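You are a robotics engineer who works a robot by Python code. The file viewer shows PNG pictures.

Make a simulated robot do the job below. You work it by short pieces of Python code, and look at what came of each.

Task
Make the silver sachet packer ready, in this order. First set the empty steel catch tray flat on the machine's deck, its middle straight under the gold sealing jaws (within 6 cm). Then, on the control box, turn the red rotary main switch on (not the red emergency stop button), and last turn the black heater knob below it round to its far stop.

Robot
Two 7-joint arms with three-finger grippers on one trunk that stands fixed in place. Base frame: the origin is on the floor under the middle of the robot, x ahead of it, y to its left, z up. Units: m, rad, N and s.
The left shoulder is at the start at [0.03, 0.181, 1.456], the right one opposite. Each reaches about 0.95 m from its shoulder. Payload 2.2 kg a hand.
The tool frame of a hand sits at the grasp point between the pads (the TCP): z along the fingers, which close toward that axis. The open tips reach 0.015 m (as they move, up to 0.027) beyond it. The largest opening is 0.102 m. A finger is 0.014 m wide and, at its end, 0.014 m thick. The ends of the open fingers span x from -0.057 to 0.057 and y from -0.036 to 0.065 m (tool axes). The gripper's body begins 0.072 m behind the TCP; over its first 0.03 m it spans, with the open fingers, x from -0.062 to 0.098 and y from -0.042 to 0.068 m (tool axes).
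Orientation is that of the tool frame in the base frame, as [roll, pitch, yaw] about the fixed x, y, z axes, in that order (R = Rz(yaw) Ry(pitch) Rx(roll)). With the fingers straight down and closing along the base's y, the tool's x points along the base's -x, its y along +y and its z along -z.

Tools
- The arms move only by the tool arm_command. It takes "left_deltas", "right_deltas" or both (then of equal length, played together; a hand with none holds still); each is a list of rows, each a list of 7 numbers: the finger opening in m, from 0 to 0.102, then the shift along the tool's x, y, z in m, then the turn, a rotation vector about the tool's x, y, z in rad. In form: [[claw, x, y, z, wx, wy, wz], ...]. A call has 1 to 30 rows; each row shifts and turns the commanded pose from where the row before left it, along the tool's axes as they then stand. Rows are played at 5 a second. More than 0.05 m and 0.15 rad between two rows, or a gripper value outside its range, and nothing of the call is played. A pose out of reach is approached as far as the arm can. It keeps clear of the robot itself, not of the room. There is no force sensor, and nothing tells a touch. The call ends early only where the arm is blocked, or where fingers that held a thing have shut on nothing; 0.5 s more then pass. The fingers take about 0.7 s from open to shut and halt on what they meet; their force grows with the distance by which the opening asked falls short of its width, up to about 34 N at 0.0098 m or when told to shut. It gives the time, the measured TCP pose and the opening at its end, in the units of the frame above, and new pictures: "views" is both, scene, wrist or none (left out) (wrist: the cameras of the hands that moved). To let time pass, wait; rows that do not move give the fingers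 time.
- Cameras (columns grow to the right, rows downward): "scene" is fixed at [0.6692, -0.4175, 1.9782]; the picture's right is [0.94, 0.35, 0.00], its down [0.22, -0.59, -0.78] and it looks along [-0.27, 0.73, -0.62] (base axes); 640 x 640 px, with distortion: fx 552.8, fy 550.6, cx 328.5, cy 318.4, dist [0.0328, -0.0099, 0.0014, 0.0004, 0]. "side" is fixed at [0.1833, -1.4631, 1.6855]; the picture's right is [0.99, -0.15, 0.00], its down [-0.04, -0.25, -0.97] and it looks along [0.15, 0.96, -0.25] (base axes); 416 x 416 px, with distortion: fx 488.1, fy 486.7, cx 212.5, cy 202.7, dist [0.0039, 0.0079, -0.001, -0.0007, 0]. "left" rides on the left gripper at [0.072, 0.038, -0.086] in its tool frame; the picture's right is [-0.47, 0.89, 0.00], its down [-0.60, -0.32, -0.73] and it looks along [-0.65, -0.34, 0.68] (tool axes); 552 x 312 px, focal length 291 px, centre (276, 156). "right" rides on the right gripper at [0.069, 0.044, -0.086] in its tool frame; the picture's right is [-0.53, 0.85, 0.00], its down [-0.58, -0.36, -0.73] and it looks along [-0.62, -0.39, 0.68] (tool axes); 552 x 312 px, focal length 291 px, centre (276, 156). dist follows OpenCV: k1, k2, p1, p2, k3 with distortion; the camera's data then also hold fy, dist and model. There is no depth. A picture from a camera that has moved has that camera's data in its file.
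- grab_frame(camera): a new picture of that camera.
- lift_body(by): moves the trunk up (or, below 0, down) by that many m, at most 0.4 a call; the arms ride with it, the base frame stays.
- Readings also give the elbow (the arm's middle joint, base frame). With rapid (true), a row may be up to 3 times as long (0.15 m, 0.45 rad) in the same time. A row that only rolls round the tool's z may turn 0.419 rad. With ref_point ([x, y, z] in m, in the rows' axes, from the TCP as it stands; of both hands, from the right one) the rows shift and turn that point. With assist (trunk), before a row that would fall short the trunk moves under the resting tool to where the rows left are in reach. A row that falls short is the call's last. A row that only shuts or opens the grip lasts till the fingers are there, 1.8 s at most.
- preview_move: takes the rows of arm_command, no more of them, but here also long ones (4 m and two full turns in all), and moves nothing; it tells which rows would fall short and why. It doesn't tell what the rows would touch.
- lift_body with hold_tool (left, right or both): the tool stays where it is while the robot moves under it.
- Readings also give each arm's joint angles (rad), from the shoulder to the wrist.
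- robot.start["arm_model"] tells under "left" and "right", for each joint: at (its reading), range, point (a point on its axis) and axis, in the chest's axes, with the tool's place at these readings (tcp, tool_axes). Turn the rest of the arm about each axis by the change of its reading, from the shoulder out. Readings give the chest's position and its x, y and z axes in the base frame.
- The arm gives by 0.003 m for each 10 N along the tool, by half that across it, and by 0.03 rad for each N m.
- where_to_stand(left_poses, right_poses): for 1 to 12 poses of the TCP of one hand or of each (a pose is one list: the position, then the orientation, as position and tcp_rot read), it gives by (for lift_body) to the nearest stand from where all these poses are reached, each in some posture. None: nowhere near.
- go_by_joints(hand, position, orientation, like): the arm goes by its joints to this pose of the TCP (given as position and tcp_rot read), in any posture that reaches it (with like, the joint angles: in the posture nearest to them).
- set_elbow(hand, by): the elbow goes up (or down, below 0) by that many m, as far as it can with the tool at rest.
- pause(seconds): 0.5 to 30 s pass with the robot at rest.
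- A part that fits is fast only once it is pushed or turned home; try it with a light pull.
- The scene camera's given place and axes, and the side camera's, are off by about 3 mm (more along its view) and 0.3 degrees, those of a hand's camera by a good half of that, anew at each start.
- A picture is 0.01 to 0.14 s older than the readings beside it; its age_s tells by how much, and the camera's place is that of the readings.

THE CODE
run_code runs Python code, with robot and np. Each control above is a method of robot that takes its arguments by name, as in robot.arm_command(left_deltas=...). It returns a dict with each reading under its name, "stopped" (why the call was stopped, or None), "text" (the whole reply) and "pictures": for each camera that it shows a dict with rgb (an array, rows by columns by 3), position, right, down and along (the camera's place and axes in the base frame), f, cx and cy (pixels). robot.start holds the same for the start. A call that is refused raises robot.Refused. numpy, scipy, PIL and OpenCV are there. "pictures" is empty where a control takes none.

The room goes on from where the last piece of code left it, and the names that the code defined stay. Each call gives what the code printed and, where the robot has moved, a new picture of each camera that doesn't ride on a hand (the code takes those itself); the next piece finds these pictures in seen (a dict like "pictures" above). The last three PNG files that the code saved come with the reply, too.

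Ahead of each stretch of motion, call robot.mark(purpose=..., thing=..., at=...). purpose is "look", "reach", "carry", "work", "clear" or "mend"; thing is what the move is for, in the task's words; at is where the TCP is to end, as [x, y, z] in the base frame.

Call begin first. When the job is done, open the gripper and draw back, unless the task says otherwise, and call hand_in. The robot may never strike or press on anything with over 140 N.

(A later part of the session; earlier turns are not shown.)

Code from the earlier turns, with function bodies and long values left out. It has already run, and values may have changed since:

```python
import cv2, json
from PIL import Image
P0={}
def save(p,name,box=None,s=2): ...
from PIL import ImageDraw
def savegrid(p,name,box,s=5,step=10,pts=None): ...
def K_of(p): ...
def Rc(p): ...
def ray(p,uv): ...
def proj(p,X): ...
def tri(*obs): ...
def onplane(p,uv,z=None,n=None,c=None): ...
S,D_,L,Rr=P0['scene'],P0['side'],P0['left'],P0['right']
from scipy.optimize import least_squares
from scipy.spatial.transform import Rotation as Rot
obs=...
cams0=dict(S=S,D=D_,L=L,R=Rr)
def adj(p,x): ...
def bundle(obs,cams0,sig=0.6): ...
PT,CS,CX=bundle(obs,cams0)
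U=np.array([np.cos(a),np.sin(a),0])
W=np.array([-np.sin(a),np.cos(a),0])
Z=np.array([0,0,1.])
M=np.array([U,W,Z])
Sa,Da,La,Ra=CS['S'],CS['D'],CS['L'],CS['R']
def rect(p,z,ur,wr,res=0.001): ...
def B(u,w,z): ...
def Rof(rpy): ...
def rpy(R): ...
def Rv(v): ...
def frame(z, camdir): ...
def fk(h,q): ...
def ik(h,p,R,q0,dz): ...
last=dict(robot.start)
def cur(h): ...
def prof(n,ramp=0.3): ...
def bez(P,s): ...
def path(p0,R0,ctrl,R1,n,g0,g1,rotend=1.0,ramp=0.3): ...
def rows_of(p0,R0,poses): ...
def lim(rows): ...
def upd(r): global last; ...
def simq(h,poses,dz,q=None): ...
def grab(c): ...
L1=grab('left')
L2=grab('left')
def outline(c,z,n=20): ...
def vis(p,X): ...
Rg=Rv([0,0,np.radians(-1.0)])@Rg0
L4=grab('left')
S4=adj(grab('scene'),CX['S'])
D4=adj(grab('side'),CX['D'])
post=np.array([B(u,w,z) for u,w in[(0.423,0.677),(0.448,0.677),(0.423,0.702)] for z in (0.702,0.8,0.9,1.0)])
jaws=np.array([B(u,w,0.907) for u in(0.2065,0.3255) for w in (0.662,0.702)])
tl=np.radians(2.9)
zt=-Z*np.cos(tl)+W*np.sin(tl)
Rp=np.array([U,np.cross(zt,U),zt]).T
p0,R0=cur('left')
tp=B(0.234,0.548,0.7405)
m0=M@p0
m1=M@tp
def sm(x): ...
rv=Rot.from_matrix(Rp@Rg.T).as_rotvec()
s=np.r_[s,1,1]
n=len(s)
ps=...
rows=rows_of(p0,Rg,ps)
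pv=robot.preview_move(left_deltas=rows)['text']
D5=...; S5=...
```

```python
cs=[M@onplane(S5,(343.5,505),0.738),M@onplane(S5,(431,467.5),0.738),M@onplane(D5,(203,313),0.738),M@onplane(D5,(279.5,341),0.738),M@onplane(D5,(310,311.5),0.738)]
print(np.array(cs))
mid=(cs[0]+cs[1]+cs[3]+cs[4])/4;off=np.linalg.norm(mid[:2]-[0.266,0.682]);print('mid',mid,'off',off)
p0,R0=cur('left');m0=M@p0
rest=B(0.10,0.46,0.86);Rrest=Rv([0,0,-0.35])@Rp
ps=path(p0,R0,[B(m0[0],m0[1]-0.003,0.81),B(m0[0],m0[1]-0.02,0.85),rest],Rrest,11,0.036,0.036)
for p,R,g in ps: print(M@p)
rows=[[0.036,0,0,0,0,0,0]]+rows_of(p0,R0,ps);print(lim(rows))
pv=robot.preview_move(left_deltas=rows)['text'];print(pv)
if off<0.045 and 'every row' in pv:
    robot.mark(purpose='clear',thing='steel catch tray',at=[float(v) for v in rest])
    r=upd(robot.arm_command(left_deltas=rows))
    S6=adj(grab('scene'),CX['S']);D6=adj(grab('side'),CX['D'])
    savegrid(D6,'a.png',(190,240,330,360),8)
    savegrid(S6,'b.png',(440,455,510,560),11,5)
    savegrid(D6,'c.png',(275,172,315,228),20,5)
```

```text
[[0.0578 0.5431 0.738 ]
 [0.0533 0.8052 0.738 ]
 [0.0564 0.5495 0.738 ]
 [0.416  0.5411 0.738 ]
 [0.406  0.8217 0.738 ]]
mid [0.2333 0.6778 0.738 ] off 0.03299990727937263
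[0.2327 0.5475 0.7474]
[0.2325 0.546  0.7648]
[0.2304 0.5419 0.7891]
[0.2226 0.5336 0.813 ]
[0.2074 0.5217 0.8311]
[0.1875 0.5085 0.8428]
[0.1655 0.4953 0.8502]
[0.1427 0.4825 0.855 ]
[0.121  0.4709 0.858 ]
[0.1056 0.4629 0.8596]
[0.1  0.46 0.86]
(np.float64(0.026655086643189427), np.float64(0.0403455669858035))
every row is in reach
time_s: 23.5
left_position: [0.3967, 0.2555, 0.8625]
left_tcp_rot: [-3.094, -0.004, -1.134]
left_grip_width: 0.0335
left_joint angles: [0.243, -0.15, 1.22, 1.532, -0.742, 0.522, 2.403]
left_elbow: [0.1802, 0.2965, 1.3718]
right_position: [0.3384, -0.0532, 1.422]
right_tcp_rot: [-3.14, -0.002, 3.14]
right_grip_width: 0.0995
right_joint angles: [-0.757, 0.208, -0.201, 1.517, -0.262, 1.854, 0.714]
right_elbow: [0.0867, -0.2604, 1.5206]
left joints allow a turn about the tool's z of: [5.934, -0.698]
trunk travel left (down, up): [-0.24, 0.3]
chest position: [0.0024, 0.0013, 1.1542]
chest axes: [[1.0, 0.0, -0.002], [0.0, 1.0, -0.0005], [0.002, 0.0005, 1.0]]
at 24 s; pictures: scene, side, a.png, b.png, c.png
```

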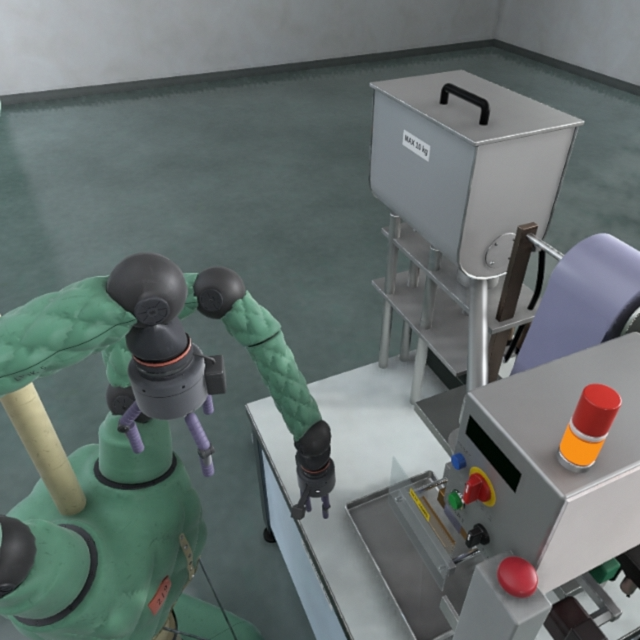

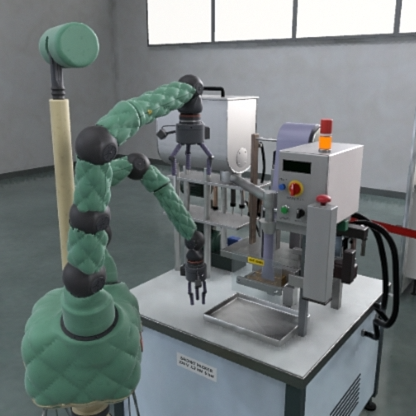

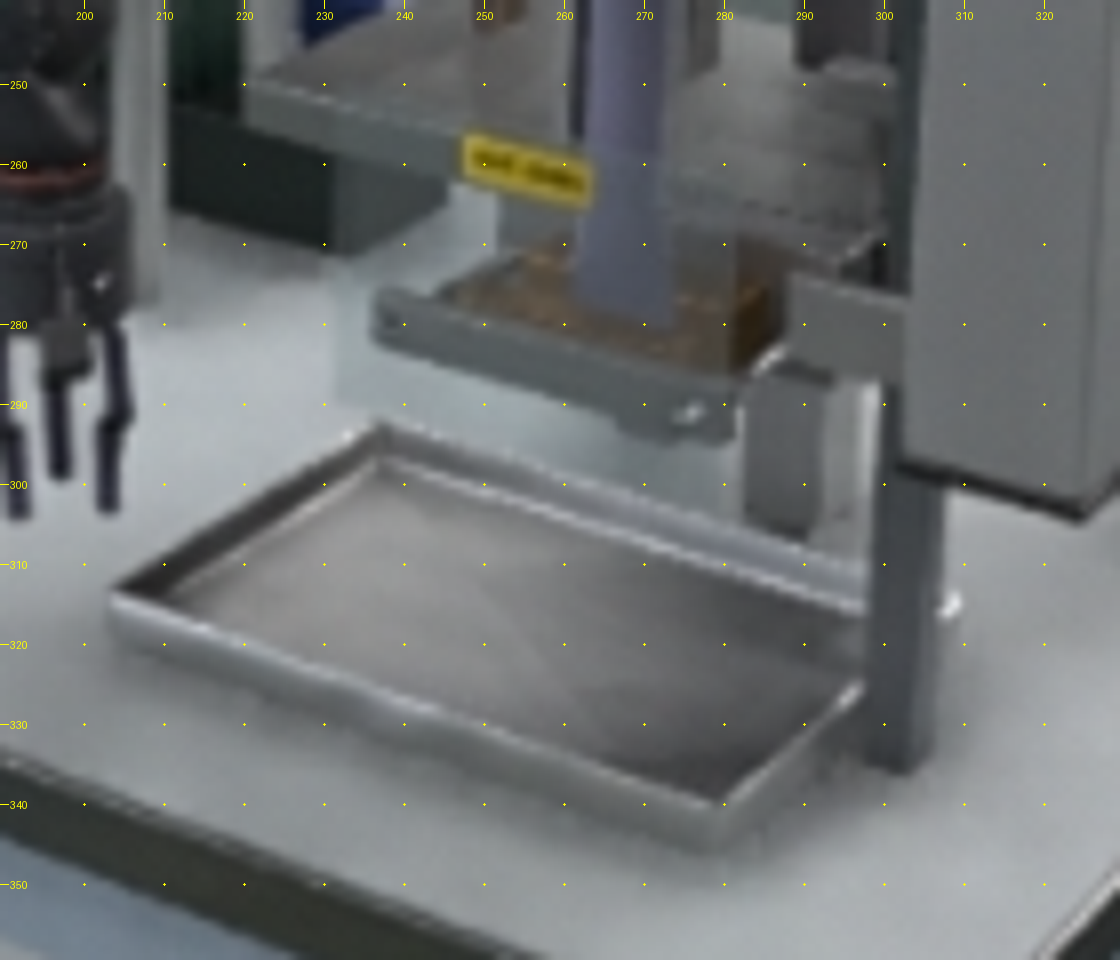

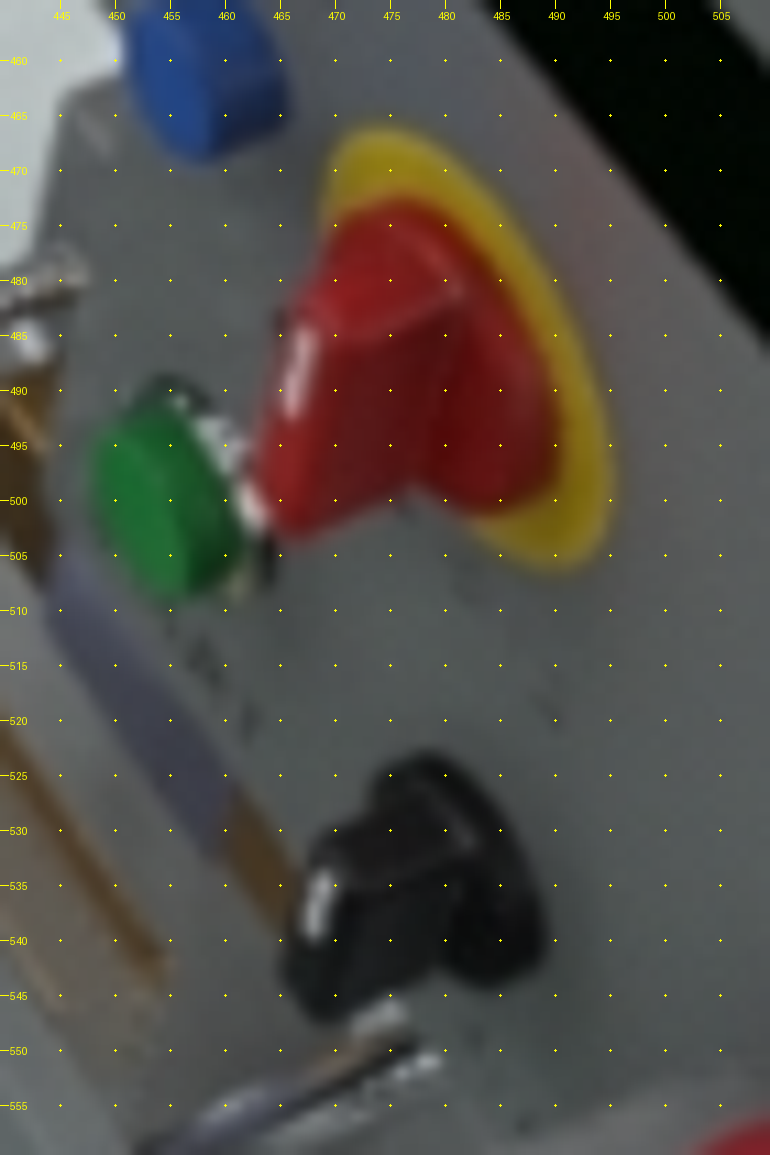

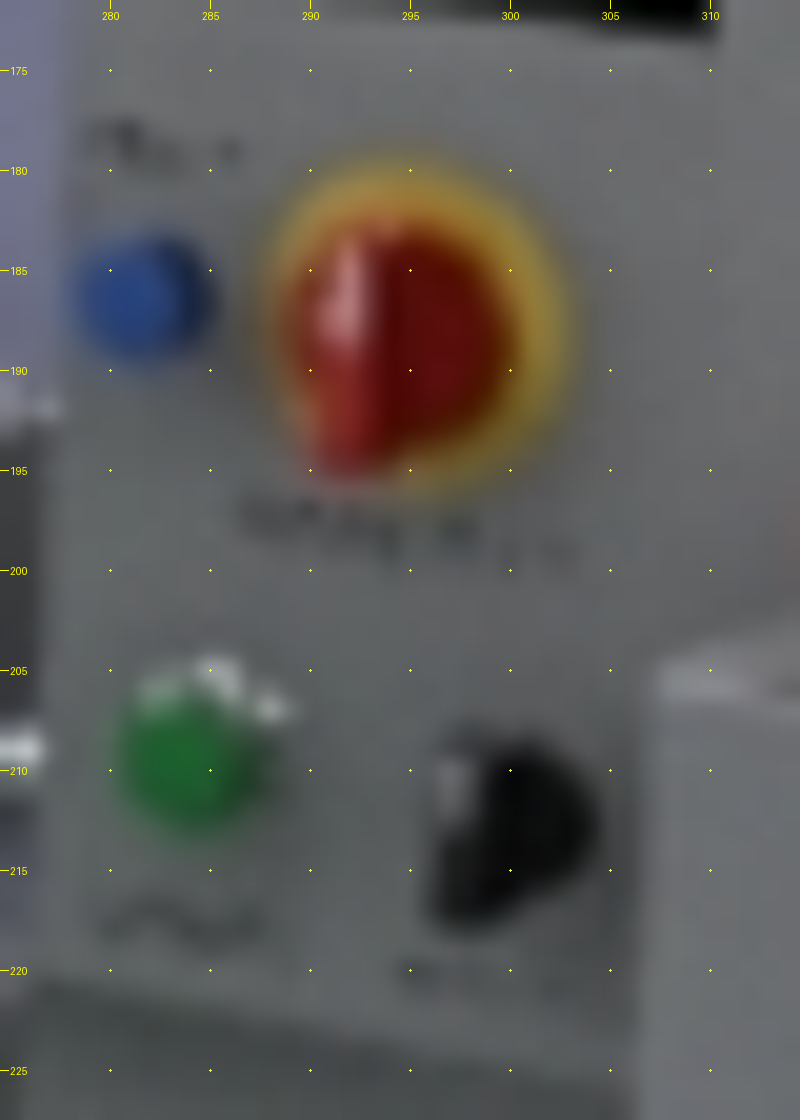

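```python
def Rphi(d):
    a=np.radians(d);return frame(W,np.cos(a)*Z+np.sin(a)*U)
for n,uv,w in [('sw bar TL',(466.5,481.5),0.532),('sw bar TR',(471,486),0.532),('sw bar BR',(466,504),0.532),('sw bar BL',(462,499),0.532),('kn TL',(467.5,531),0.532),('kn TR',(471.5,535),0.532),('kn BR',(468.5,547.5),0.532),('kn BL',(464.8,543.5),0.532)]:
    print(n,M@onplane(S6,uv,n=W,c=w))
q0=np.array(last['right_joint angles'])
preS=B(0.442,0.485,1.317)
q1,e,pts=ik('right',B(0.442,0.44,1.317),Rphi(-150),np.array([-0.3,0.3,0.0,1.8,-0.9,-0.7,0.4]),-0.3);print(q1,e)
c=np.array([0.003,0.0005,1.154])
for t in np.linspace(0,1,11):
    p,R,pts=fk('right',q0+(q1-q0)*t);print(round(t,1),M@(p+c),M@R[:,2],'wrist',M@(pts[5]+c))
for P_,ph in [(B(0.442,0.523,1.317),-150),(B(0.442,0.523,1.317),-60),(B(0.467,0.523,1.238),-150)]:
    print(ik('right',P_,Rphi(ph),q1,-0.3)[:2])
```

```text
sw bar TL [0.4389 0.532  1.3399]
sw bar TR [0.4483 0.532  1.3422]
sw bar BR [0.4478 0.532  1.2999]
sw bar BL [0.4387 0.532  1.2991]
kn TL [0.4627 0.532  1.2547]
kn TR [0.4712 0.532  1.2578]
kn BR [0.4722 0.532  1.2264]
kn BL [0.464  0.532  1.2238]
[-0.1673  0.2873  0.0584  1.941  -0.998  -0.6926  0.4608] 7.232096530527802e-05
0.0 [0.2771 0.1987 1.4251] [ 0.0002  0.0014 -1.    ] wrist [0.277  0.1983 1.6536]
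0.1 [0.3145 0.2511 1.3985] [ 0.0829  0.1577 -0.984 ] wrist [0.2955 0.215  1.6233]
0.2 [0.3539 0.2978 1.3774] [ 0.1717  0.3035 -0.9372] wrist [0.3146 0.2284 1.5915]
0.3 [0.3916 0.3384 1.3615] [ 0.2525  0.4386 -0.8625] wrist [0.3339 0.2382 1.5586]
0.4 [0.4244 0.3731 1.3499] [ 0.3128  0.5631 -0.7649] wrist [0.353  0.2444 1.5247]
0.5 [0.4499 0.4019 1.3415] [ 0.3435  0.6774 -0.6506] wrist [0.3714 0.2471 1.4901]
0.6 [0.4664 0.4246 1.335 ] [ 0.339   0.7801 -0.5258] wrist [0.3889 0.2463 1.4551]
0.7 [0.4731 0.4406 1.3296] [ 0.2981  0.8685 -0.396 ] wrist [0.405  0.2421 1.42  ]
0.8 [0.4704 0.4492 1.3247] [ 0.2232  0.9382 -0.2646] wrist [0.4194 0.2348 1.3851]
0.9 [0.4594 0.4493 1.3203] [ 0.1206  0.9838 -0.1329] wrist [0.4318 0.2245 1.3506]
1.0 [0.442 0.44  1.317] [0. 1. 0.] wrist [0.442  0.2115 1.3169]
(array([-0.2552,  0.4826,  0.0359,  1.7235, -0.9399, -0.6116,  0.4584]), np.float64(5.596003914895928e-05))
(array([-0.2554,  0.5145, -0.0277,  1.7589, -0.9347, -0.6137,  2.0231]), np.float64(0.0008477135456826738))
(array([-0.1643,  0.58  ,  0.0901,  1.7083, -0.916 , -0.7472,  0.349 ]), np.float64(9.071786895753937e-05))
at 24 s; pictures: none, as the robot has not moved
```

```python
q1,e,pts=ik('right',B(0.443,0.41,1.319),Rphi(-150),np.array([-0.2,0.25,0.0,1.95,-1,-0.7,0.4]),-0.3);print(q1,e)
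p0,R0=cur('right')
pa,Ra_,_=fk('right',q0);dp=p0-(pa+c)
n=26
s=np.r_[prof(22,0.35),np.ones(4)]
ps=[]
for i,t in enumerate(s):
    p,R,_=fk('right',q0+(q1-q0)*t)
    R=Rot.from_matrix(R).as_matrix()
    p=p+c+dp*(1-t)+W*0.075*sm((i+1-15)/11)
    ps.append((p,R,0.1+(0.036-0.1)*t))
rows=rows_of(p0,R0,ps);print(lim(rows))
for p,R,g in ps[1::2]: print(M@p,g)
print(robot.preview_move(right_deltas=rows)['text'])
print(robot.preview_move(right_deltas=rows+[[0.036,0,0,0.04,0,0,0],[0.036,0,0,0,0,0,2.0]])['text'])
print(robot.preview_move(right_deltas=rows+[[0.036,0,0,0,0,0,-1.6],[0.036,0,0,0,0,0,-1.6]])['text'])
```

```text
[-0.1282  0.2374  0.0258  2.0256 -1.0397 -0.7188  0.4818] 5.3742217392548754e-05
(np.float64(0.03453637724458755), np.float64(0.10964732080819187))
[0.2863 0.2144 1.4149] 0.09842911911368439
[0.3143 0.2486 1.3967] 0.09397436298935434
[0.3573 0.2938 1.3749] 0.08736705481610332
[0.4046 0.3379 1.3568] 0.0796918954282137
[0.4438 0.3737 1.3447] 0.07189729847607124
[0.4698 0.4007 1.3366] 0.06410270152392876
[0.4806 0.4184 1.3304] 0.05630810457178629
[0.4762 0.4272 1.3251] 0.04863294518389667
[0.4621 0.4356 1.3213] 0.04202563701064565
[0.4484 0.4464 1.3195] 0.0375708808863156
[0.443  0.4625 1.319 ] 0.03599999999999999
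[0.443  0.4785 1.319 ] 0.036000000000000004
[0.443 0.485 1.319] 0.036000000000000004
every row is in reach
every row is in reach
every row is in reach
at 24 s; pictures: scene, side
```

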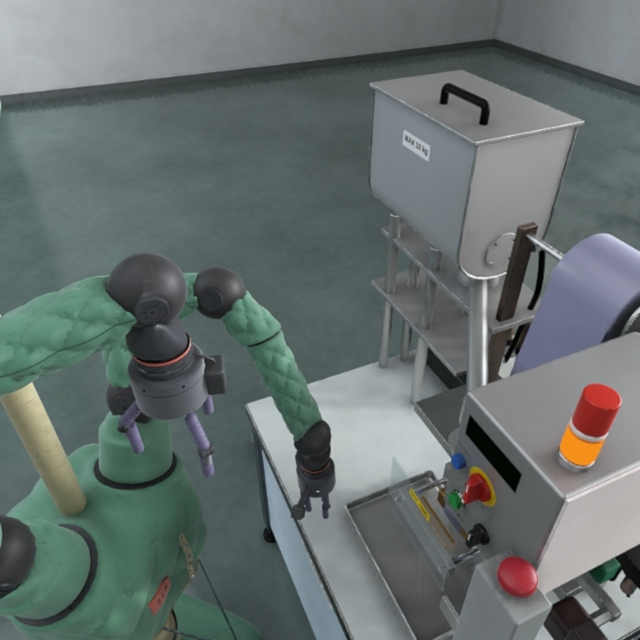

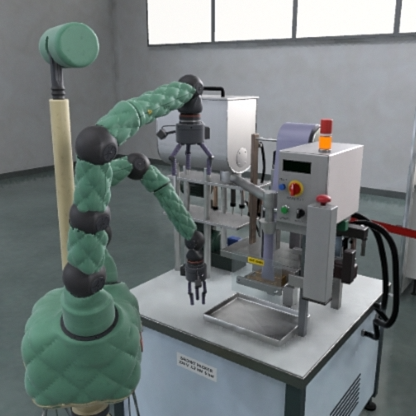

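```python
ps=[(p+U*0.004*t,R,0.1+(0.04-0.1)*t) for (p,R,g),t in zip(ps,s)]
rows=rows_of(p0,R0,ps)
robot.mark(purpose='reach',thing='red rotary main switch',at=[float(v) for v in B(0.447,0.521,1.319)])
r=upd(robot.arm_command(right_deltas=rows))
print(M@cur('right')[0],M@Rot.from_matrix(cur('right')[1]@Rphi(-150).T).as_rotvec())
R7=grab('right');S7=adj(grab('scene'),CX['S'])
def rectW(p,w,ur,zr,res=0.0002,step=0.01):
    uu,zz=np.meshgrid(np.arange(ur[0],ur[1],res),np.arange(zr[1],zr[0],-res))
    X=np.stack([uu,np.full_like(uu,w),zz],-1).reshape(-1,3)@M
    uv=proj(p,X);uv[(X-p['position'])@p['along']<0.005]=-100
    uv=uv.reshape(*uu.shape,2).astype(np.float32)
    im=Image.fromarray(cv2.remap(p['rgb'],uv[...,0],uv[...,1],cv2.INTER_CUBIC));d=ImageDraw.Draw(im)
    for u in np.arange(np.ceil(ur[0]/step)*step,ur[1],step):
        x=(u-ur[0])/res;d.text((x-10,2),f'{u:.2f}',fill=(0,255,255))
        for z in np.arange(np.ceil(zr[0]/step)*step,zr[1],step):
            y=(zr[1]-z)/res;d.ellipse([x-1,y-1,x+1,y+1],fill=(0,255,255));d.text((2,y-5),f'{z:.2f}',fill=(0,255,255))
    return im
savegrid(R7,'right.png',(0,0,552,312),2.5,20)
rectW(R7,0.5605,(0.37,0.53),(1.24,1.40)).save('a.png')
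savegrid(S7,'b.png',(380,430,520,570),7)
```

```text
time_s: 30.1
left_position: [0.3971, 0.2556, 0.8628]
left_tcp_rot: [-3.094, -0.003, -1.134]
left_grip_width: 0.0335
left_joint angles: [0.241, -0.152, 1.22, 1.532, -0.742, 0.522, 2.405]
left_elbow: [0.1774, 0.2979, 1.3684]
right_position: [0.659, 0.026, 1.3204]
right_tcp_rot: [0.903, 1.569, 1.688]
right_grip_width: 0.0378
right_joint angles: [-0.211, 0.412, -0.023, 1.866, -0.974, -0.651, 0.469]
right_elbow: [0.2085, -0.2593, 1.4797]
right joints allow a turn about the tool's z of: [2.443, -3.491]
trunk travel left (down, up): [-0.24, 0.3]
chest position: [0.0026, 0.0004, 1.1542]
chest axes: [[1.0, 0.0, -0.0027], [0.0, 1.0, -0.0004], [0.0027, 0.0004, 1.0]]
[0.4476 0.4844 1.3204] [ 0.0011  0.0014 -0.0004]
at 30 s; pictures: scene, side, right.png, a.png, b.png
```

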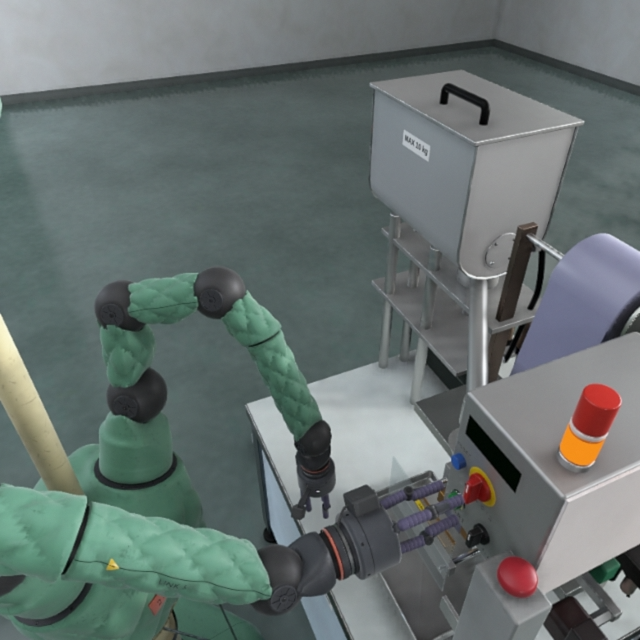

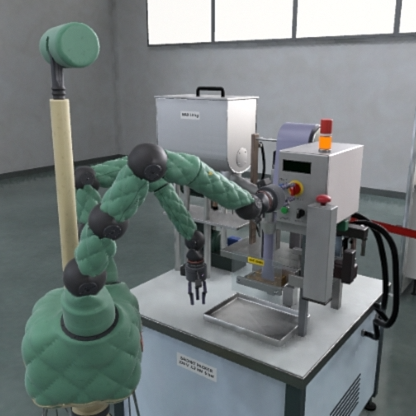

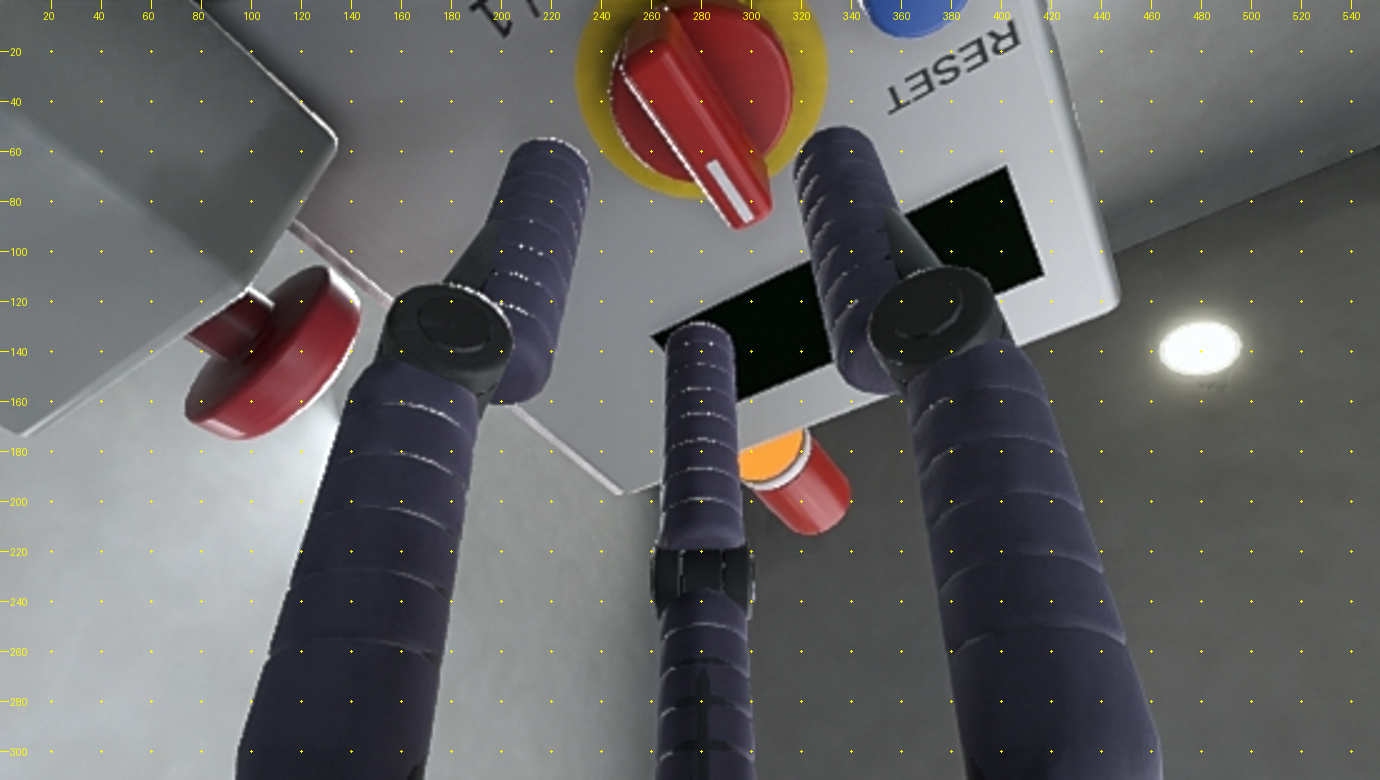

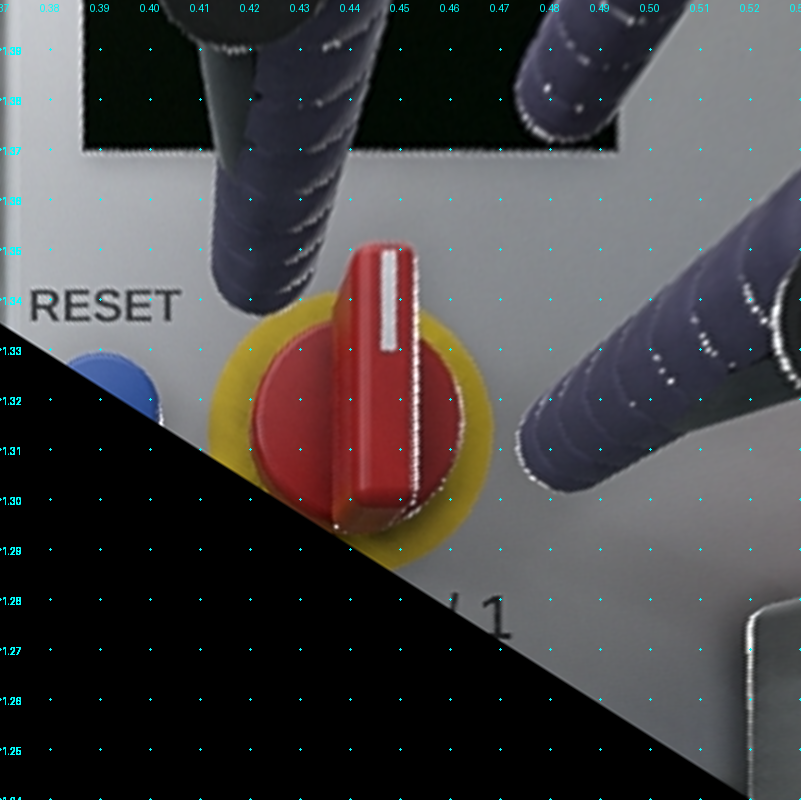

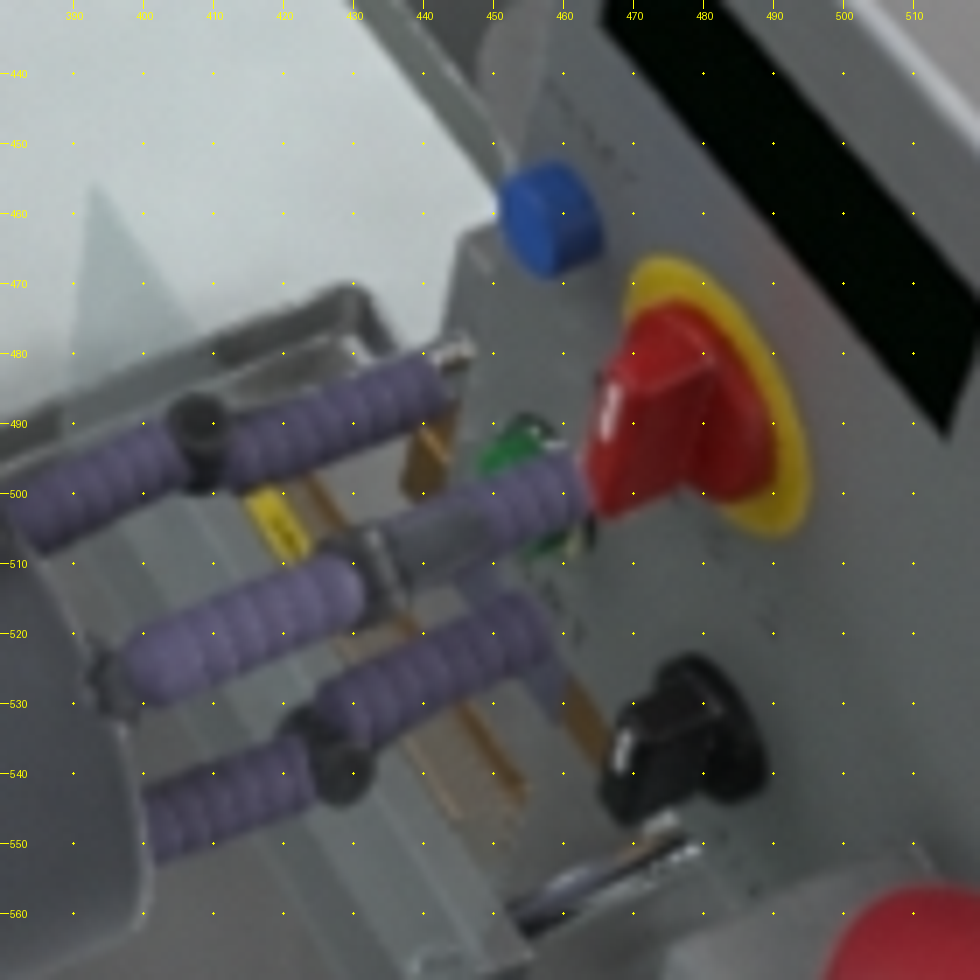

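```python
obs2={k:dict(v) for k,v in obs.items()}
yc=proj(R7,B(0.4402,0.5605,1.3138))[0]
for k,uv in dict(dispBL=(402,65.7),dispTL=(417.3,109),dispBR=(259.3,133.7),swmark=(291,75.7),yellowc=tuple(yc),colTL=(97,115),colTR=(9,174)).items(): obs2[k]['Q']=uv
obs2['swmark']['S']=(466.6,488.5);obs2['yellowc']['S']=(482,486.2)
PT2,CS2,CX2=bundle(obs2,dict(cams0,Q=R7))
print(CX2)
for n in ['dispBL','dispBR','dispTL','dispTR','swmark','yellowc','knobmark','blue','green','colTL','colTR','estop']:
    X=PT2[n];print(n,M@X,np.round(np.concatenate([proj(CS2[c],X)[0]-uv for c,uv in obs2[n].items()]),1))
def tips(p,R,g,zt,n=12):
    r=g/2+0.007;out=[]
    for a in np.radians([90,210,330]):
        for b in np.linspace(0,2*np.pi,n,endpoint=False):
            out.append(p+R@np.array([r*np.cos(a)+0.007*np.cos(b),r*np.sin(a)+0.007*np.sin(b),zt]))
    return np.array(out)
T=tips(*cur('right'),0.0378,0.027)
S7b=adj(dict(P0['scene'],rgb=S7['rgb']),CX2['S'])
savegrid(S7b,'b.png',(420,465,500,545),12,5,proj(S7b,T))
savegrid(R7,'a.png',(180,0,380,170),6,10,proj(CS2['Q'],T))
rectW(CS2['Q'],(M@PT2['swmark'])[1],(0.40,0.49),(1.28,1.36),0.0001).save('c.png')
```

```text
{'S': array([-0.0007, -0.0004, -0.0004, -0.0001,  0.0022, -0.0002]), 'D': array([-0.0008,  0.0004, -0.0013, -0.0026, -0.0001, -0.0004]), 'L': array([-0.0014,  0.0023,  0.0003,  0.0018,  0.0033,  0.0019]), 'R': array([-0.0001, -0.0021, -0.0017, -0.003 , -0.0004, -0.0017]), 'Q': array([ 0.0023, -0.0002,  0.0022,  0.0005, -0.    ,  0.0005])}
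dispBL [0.3885 0.5592 1.3703] [ 0.2  0.1 -0.4  0.2  0.6 -0.8 -0.   0.2]
dispBR [0.4933 0.5592 1.3695] [ 0.  -0.1  0.   0.3 -0.4  0.  -0.3  0.7  0.1 -0.2]
dispTL [0.3885 0.5592 1.409 ] [-0.  -0.1 -0.4  0.1 -0.1  0. ]
dispTR [0.4921 0.5598 1.4078] [ 0.2 -0.1 -0.2  0.2 -0.2  0.6 -0.1 -0.6]
swmark [0.4412 0.5321 1.325 ] [ 0.2  0.2 -0.4  0.3  0.   0.1  0.1  0. ]
yellowc [0.4413 0.5591 1.3149] [-0.1 -0.2 -0.1 -0.2 -0.1 -0. ]
knobmark [0.4657 0.532  1.2436] [ 0.1 -0.1 -0.2  0.3  0.   0.1 -0.1  0. ]
blue [0.3923 0.5484 1.3155] [-0.1  0.2 -0.2 -0.2  0.3  0.2]
green [0.4052 0.5485 1.2351] [ 0.1  0.  -0.2 -0.  -0.   0. ]
colTL [0.5158 0.5009 1.2785] [ 0.1 -0.2  0.3 -0.7 -0.1 -0.3  0.3 -0.3 -0.1  0.1]
colTR [0.5946 0.501  1.2774] [-0.2  0.1  0.2  0.3 -0.5  0.2  0.1 -0.1]
estop [0.5565 0.5274 1.3001] [ 0.  -0.1 -0.   0.3  0.1 -0.  -0.2  0.2]
at 30 s; pictures: b.png, a.png, c.png
```

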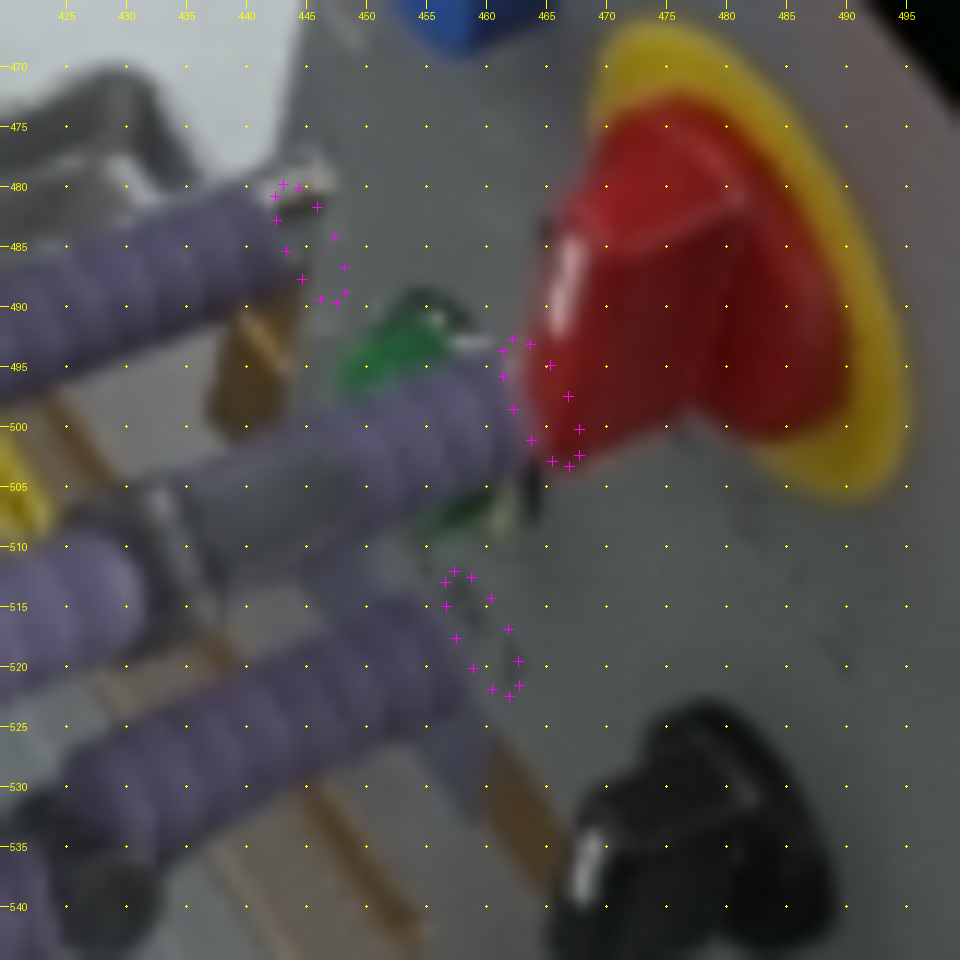

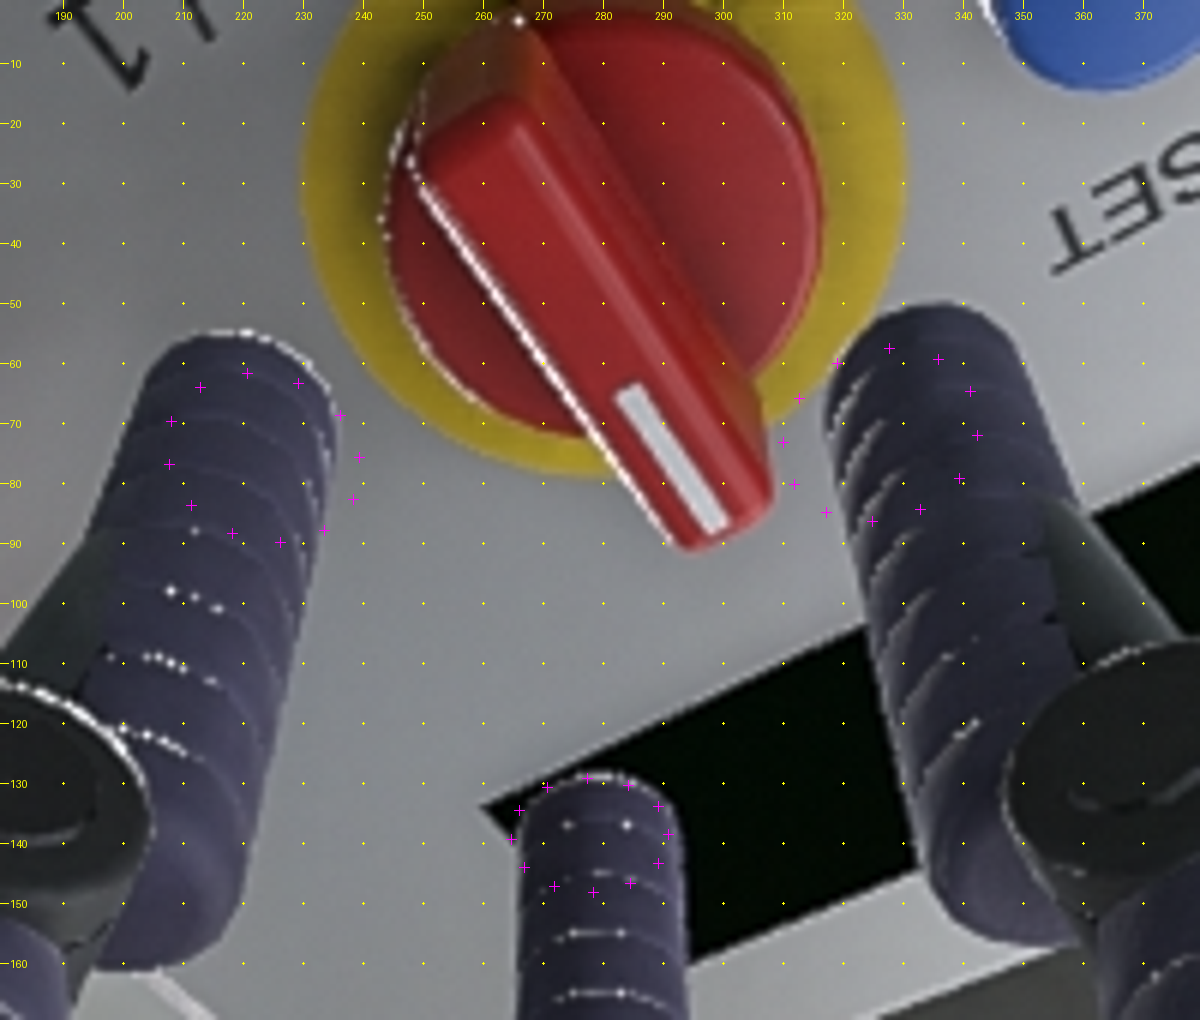

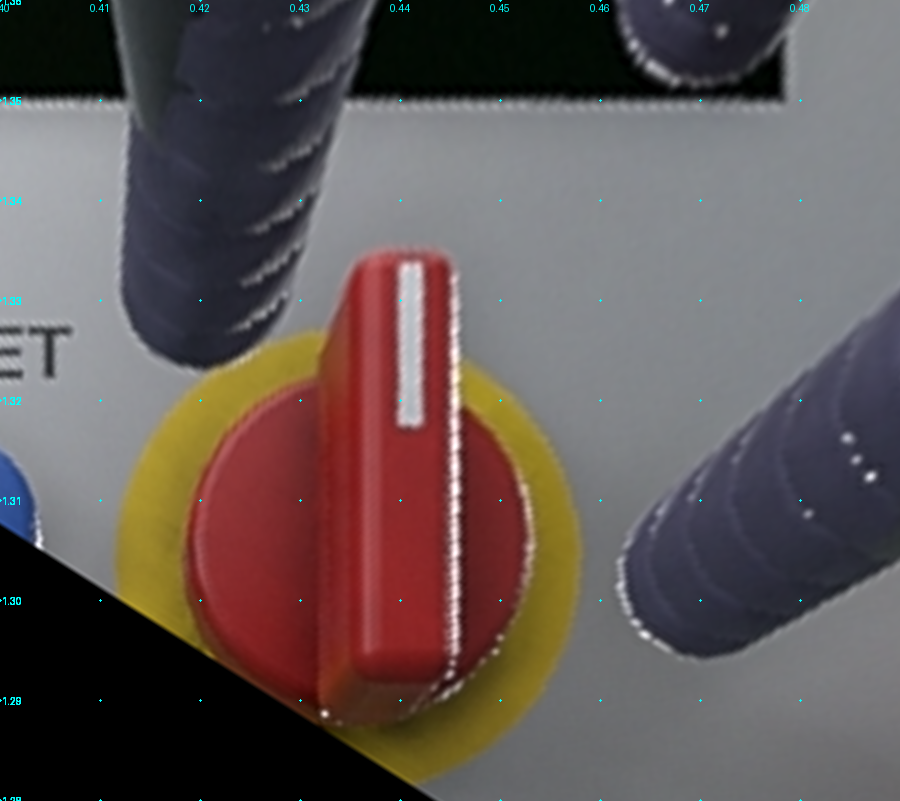

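```python
p7,Rt7=cur('right')
def adjh(p,x,Rt): return adj(p,np.r_[Rt@x[:3],Rt@x[3:]])
Rt0=Rof(robot.start['right_tcp_rot'])
def bundle2(obs,extra,tipobs,sig=0.6):
    # extra: name->(picture, tool R) of right hand camera; shares its mount error
    names=list(obs);allc=dict(cams0,**{k:v[0] for k,v in extra.items()})
    X0=np.array([tri(*[(allc[c],uv) for c,uv in obs[n].items()])[0] for n in names])
    def cams(x):
        cs=dict(S=adj(S,x[:6]),D=adj(D_,x[6:12]),L=adj(L,x[12:18]),R=adjh(Rr,x[18:24],Rt0))
        for k,(p,Rt) in extra.items(): cs[k]=adjh(p,x[18:24],Rt)
        return cs
    def f(x):
        cs=cams(x);X=x[26:].reshape(-1,3);r=[]
        for n,Xi in zip(names,X):
            for c_,uv in obs[n].items(): r.append((proj(cs[c_],Xi)[0]-uv)/sig)
        for i in range(4):
            k=1 if i<2 else 0.6
            r.append(x[6*i:6*i+3]/(0.003*k));r.append(x[6*i+3:6*i+6]/(0.004*k))
        for c_,a,uv in tipobs:
            a=np.radians(a);r.append((proj(cs[c_],p7+Rt7@np.array([x[24]*np.cos(a),x[24]*np.sin(a),x[25]]))[0]-uv)/(0.7 if c_=='S' else 1.2))
        return np.concatenate(r)
    r=least_squares(f,np.r_[np.zeros(24),0.026,0.024,X0.ravel()],loss='soft_l1',f_scale=2)
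    print('tip res',r.fun[-2*len(tipobs):],'r,zt',r.x[24:26]);print(r.x[:24].reshape(4,6))
    return dict(zip(names,r.x[26:].reshape(-1,3))),cams(r.x),r.x[:24].reshape(4,6)
for a in (90,210,330): print(a,[proj(c_,p7+Rt7@np.array([0.026*np.cos(np.radians(a)),0.026*np.sin(np.radians(a)),0.024]))[0] for c_ in (S,R7)])
tipobs=[('Q',90,(333,64.3)),('Q',210,(279.3,137.8)),('Q',330,(219.5,68.5)),('S',90,(440.5,485.5)),('S',210,(460.3,499.3)),('S',330,(455.3,519.3))]
PT3,CS3,CX3=bundle2(obs2,dict(Q=(R7,Rt7)),tipobs)
for n in ['dispBL','dispBR','dispTL','dispTR','swmark','yellowc','knobmark','blue','green','colTL','colTR','estop']:
    X=PT3[n];print(n,M@X,np.round(np.concatenate([proj(CS3[c],X)[0]-uv for c,uv in obs2[n].items()]),1))
ms=M@PT3['swmark']
print('bar foot',M@onplane(CS3['Q'],(305,61),n=U,c=ms[0]-0.0055),M@onplane(CS3['Q'],(270,7),n=U,c=ms[0]-0.0055),M@onplane(CS3['S'],(481.5,482),n=U,c=ms[0]+0.0055))
rectW(CS3['Q'],ms[1],(0.40,0.49),(1.28,1.36),0.0001,0.005).save('c.png')
```

```text
90 [array([441.8417, 485.4912]), array([325.4641,  80.0728])]
210 [array([460.9952, 498.8876]), array([277.3696, 144.8014])]
330 [array([456.125 , 518.1685]), array([223.1958,  83.6602])]
tip res [-0.0931  0.2455 -0.1833  0.3045 -0.1857  0.2288  0.122  -0.4577  0.0831
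 -0.4737  0.1375 -0.5416] r,zt [0.0269 0.023 ]
[[ 0.0005 -0.0005  0.0003  0.0004  0.0014 -0.0018]
 [-0.0002  0.0015 -0.001  -0.0013 -0.0022 -0.0018]
 [-0.0001  0.0007  0.0021  0.0008  0.0001  0.0011]
 [-0.007  -0.0051  0.0022  0.0017 -0.0001  0.001 ]]
dispBL [0.3923 0.5591 1.3744] [ 0.2  0.2 -0.3  0.2  0.5 -0.5  0.   0.2]
dispBR [0.4966 0.5589 1.3735] [ 0.  -0.  -0.   0.3 -0.3  0.  -0.4  0.7  0.2 -0.2]
dispTL [0.3923 0.5591 1.413 ] [ 0.  -0.1 -0.3  0.1 -0.   0. ]
dispTR [0.4953 0.5594 1.4117] [ 0.2 -0.  -0.2  0.3 -0.4  0.6  0.1 -0.5]
swmark [0.4446 0.532  1.3293] [ 0.2  0.2 -0.4  0.3 -0.   0.3  0.1 -0. ]
yellowc [0.4448 0.5589 1.3193] [-0.1 -0.1 -0.1 -0.2 -0.1 -0. ]
knobmark [0.4691 0.5321 1.2483] [ 0.1 -0.1 -0.2  0.2 -0.   0.2 -0.1 -0.1]
blue [0.3957 0.5486 1.3195] [-0.2  0.2 -0.2 -0.1  0.4  0.2]
green [0.4086 0.5487 1.2394] [ 0.1  0.  -0.3  0.   0.   0.1]
colTL [0.5189 0.501  1.283 ] [ 0.1 -0.1  0.3 -0.8 -0.1 -0.3  0.2 -0.3 -0.1  0.1]
colTR [0.5973 0.5008 1.2819] [-0.3  0.3  0.1  0.2 -0.8  0.2  0.2 -0.2]
estop [0.5594 0.5273 1.3045] [ 0.  -0.1 -0.1  0.3  0.1 -0.1 -0.2  0.2]
bar foot [0.4391 0.5536 1.3372] [0.4391 0.5497 1.3007] [0.4501 0.5497 1.3411]
at 30 s; pictures: c.png
```

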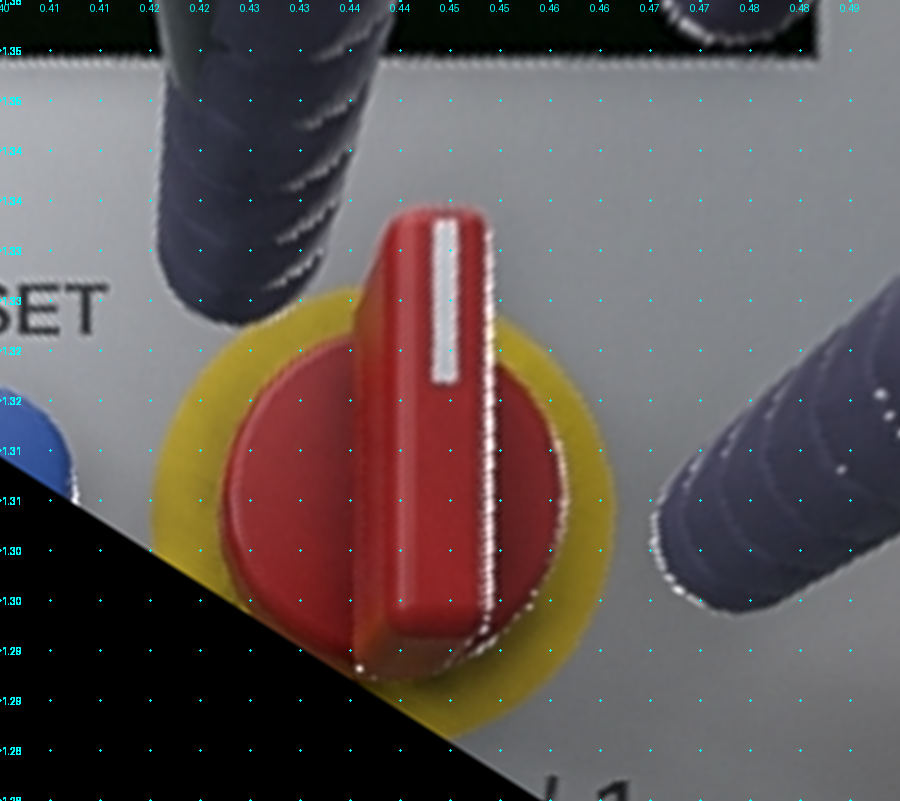

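```python
def toolcam(p,pt,Rt):
    q=dict(p);q['position']=Rt.T@(np.array(p['position'])-pt)
    for k in('right','down','along'): q[k]=Rt.T@np.array(p[k])
    return q
tL=toolcam(L2,np.array([0.2212,0.5537,0.8006]),Rof([-3.036,0.003,-0.803]))
tR=toolcam(R7,p7,Rt7)
tR0=toolcam(Rr,np.array(robot.start['right_position']),Rt0)
for t in (tL,tR,tR0): print(t['position'],t['along'],t['right'])
I3=np.eye(3)
savegrid(tL,'a.png',(180,30,380,170),5,10,proj(tL,tips(np.zeros(3),I3,0.0431,0.027)))
savegrid(tR,'b.png',(180,30,380,170),5,10,proj(tR,tips(np.zeros(3),I3,0.0378,0.027)))
savegrid(tR0,'c.png',(60,0,500,230),2.8,20,proj(tR0,tips(np.zeros(3),I3,0.0995,0.0155)))
```

```text
[ 0.0711  0.0369 -0.0876] [-0.6477 -0.3386  0.6824] [-0.4648  0.8854 -0.0017]
[ 0.071   0.0454 -0.0871] [-0.6176 -0.3914  0.6822] [-0.5349  0.8449  0.0007]
[ 0.0686  0.0451 -0.0847] [-0.62   -0.3903  0.6806] [-0.5329  0.8461 -0.0002]
at 30 s; pictures: a.png, b.png, c.png
```

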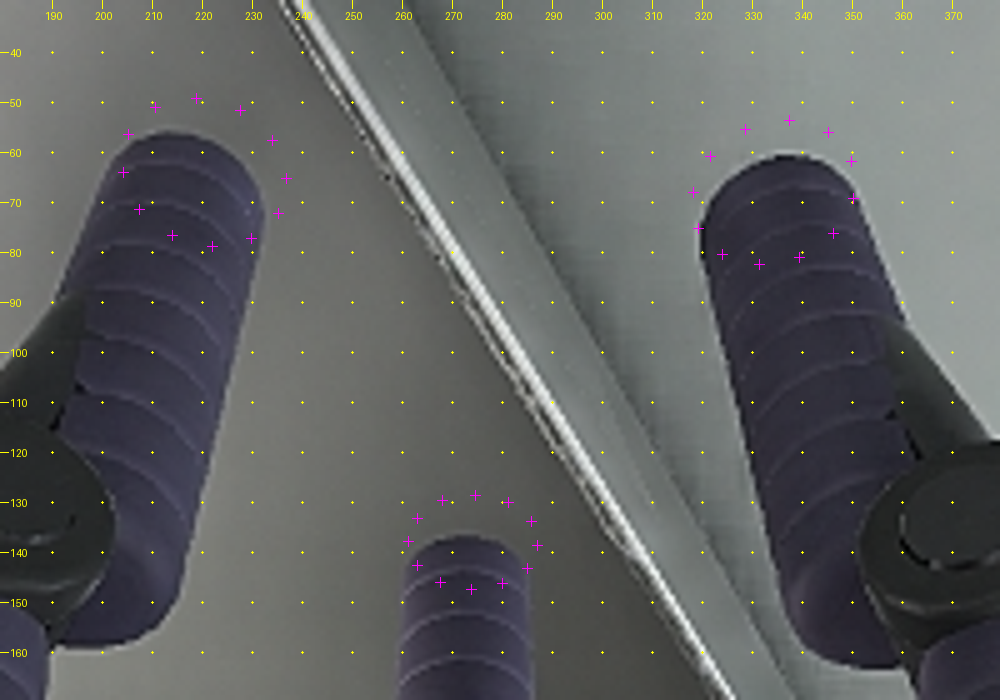

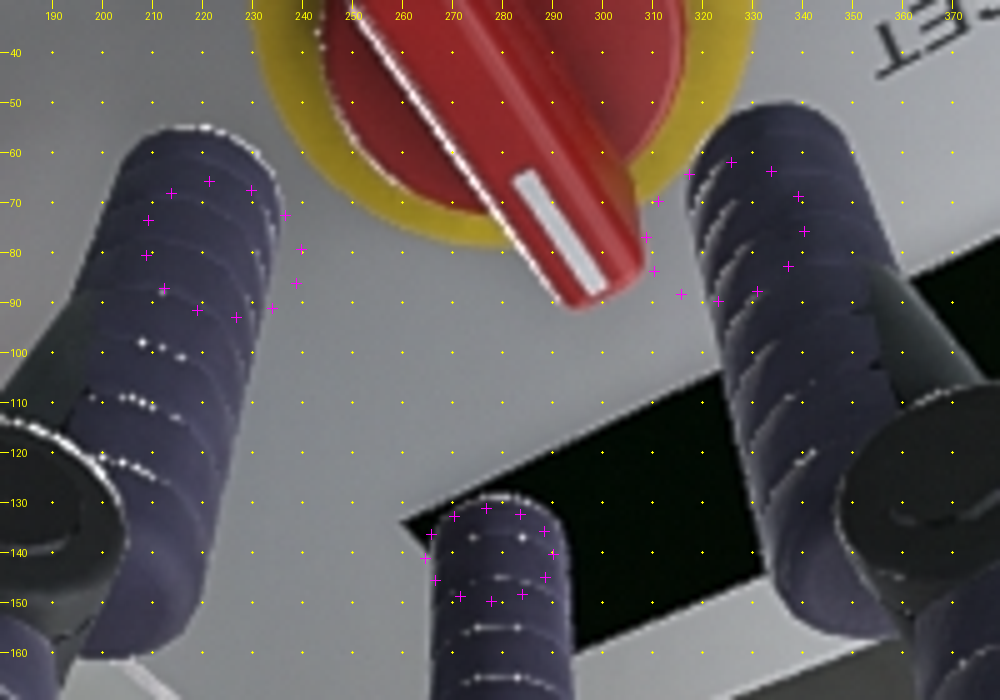

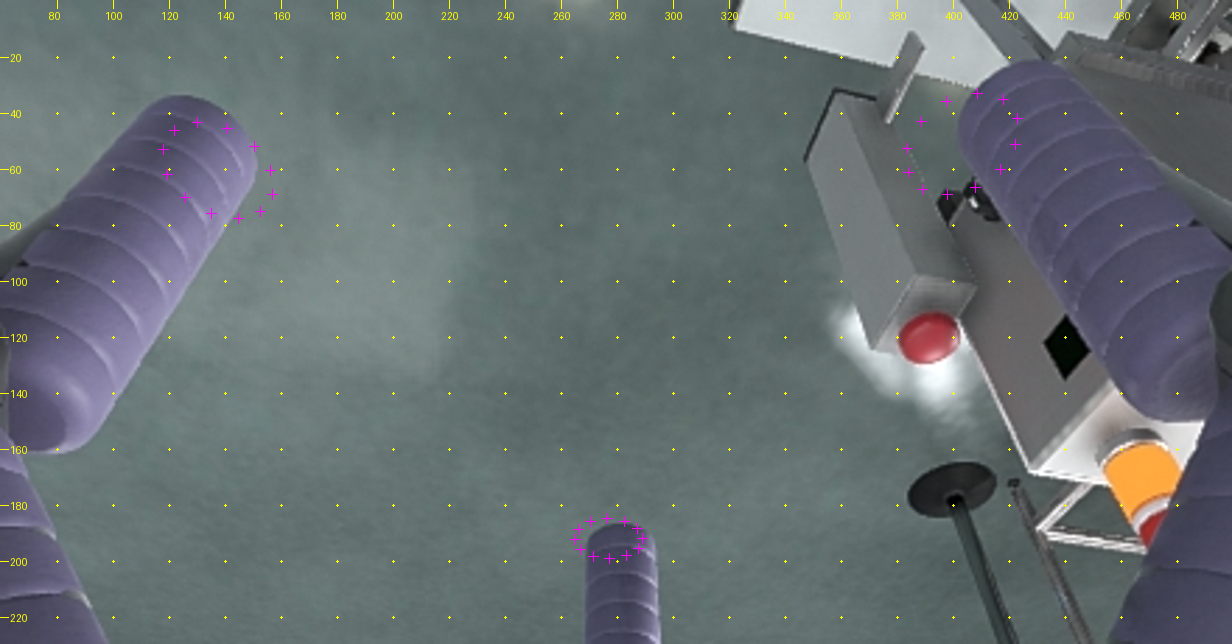

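```python
def grabR():
    p=grab('right');pt,Rt=cur('right')
    q=dict(p);q['position']=pt+Rt@camT['position']
    for k in('right','down','along'): q[k]=Rt@camT[k]
    return q
camT=toolcam(CS3['Q'],p7,Rt7);print(camT['position'])
p0,R0=cur('right')
rows=rows_of(p0,R0,path(p0,R0,[B(0.4487,0.5225,1.319)],R0,5,0.04,0.034))+[[0,0,0,0,0,0,0]]
r=upd(robot.arm_command(right_deltas=rows))
def st(ref=-150):
    p,R=cur('right');v=M@Rot.from_matrix(R@Rphi(ref).T).as_rotvec();print('TCP',M@p,'rot',v,'roll deg',np.degrees(v[1]),'grip',last['right_grip_width'],'axis',M@(p+R@[0,0.004,0]))
st()
R8=grabR();save(R8,'right.png');S8=adj(grab('scene'),CX3[0]);savegrid(S8,'b.png',(410,440,520,560),8)
```

```text
[ 0.064   0.0403 -0.0849]
time_s: 32.1
left_position: [0.3967, 0.2551, 0.8613]
left_tcp_rot: [-3.096, -0.002, -1.135]
left_grip_width: 0.0335
left_joint angles: [0.241, -0.152, 1.22, 1.534, -0.742, 0.522, 2.405]
left_elbow: [0.1785, 0.2989, 1.3707]
right_position: [0.687, 0.0532, 1.3194]
right_tcp_rot: [0.412, 1.566, 1.197]
right_grip_width: 0.0171
right_joint angles: [-0.25, 0.503, -0.03, 1.756, -0.953, -0.614, 0.473]
right_elbow: [0.2336, -0.2385, 1.4669]
right joints allow a turn about the tool's z of: [2.443, -3.491]
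trunk travel left (down, up): [-0.239, 0.301]
chest position: [0.003, 0.0005, 1.1529]
chest axes: [[1.0, 0.0, -0.0032], [0.0, 1.0, -0.0005], [0.0032, 0.0005, 1.0]]
TCP [0.4482 0.5234 1.3194] rot [ 0.0044  0.0019 -0.0004] roll deg 0.10999525767933706 grip 0.0171 axis [0.4442 0.5234 1.3194]
at 32 s; pictures: scene, side, right.png, b.png
```

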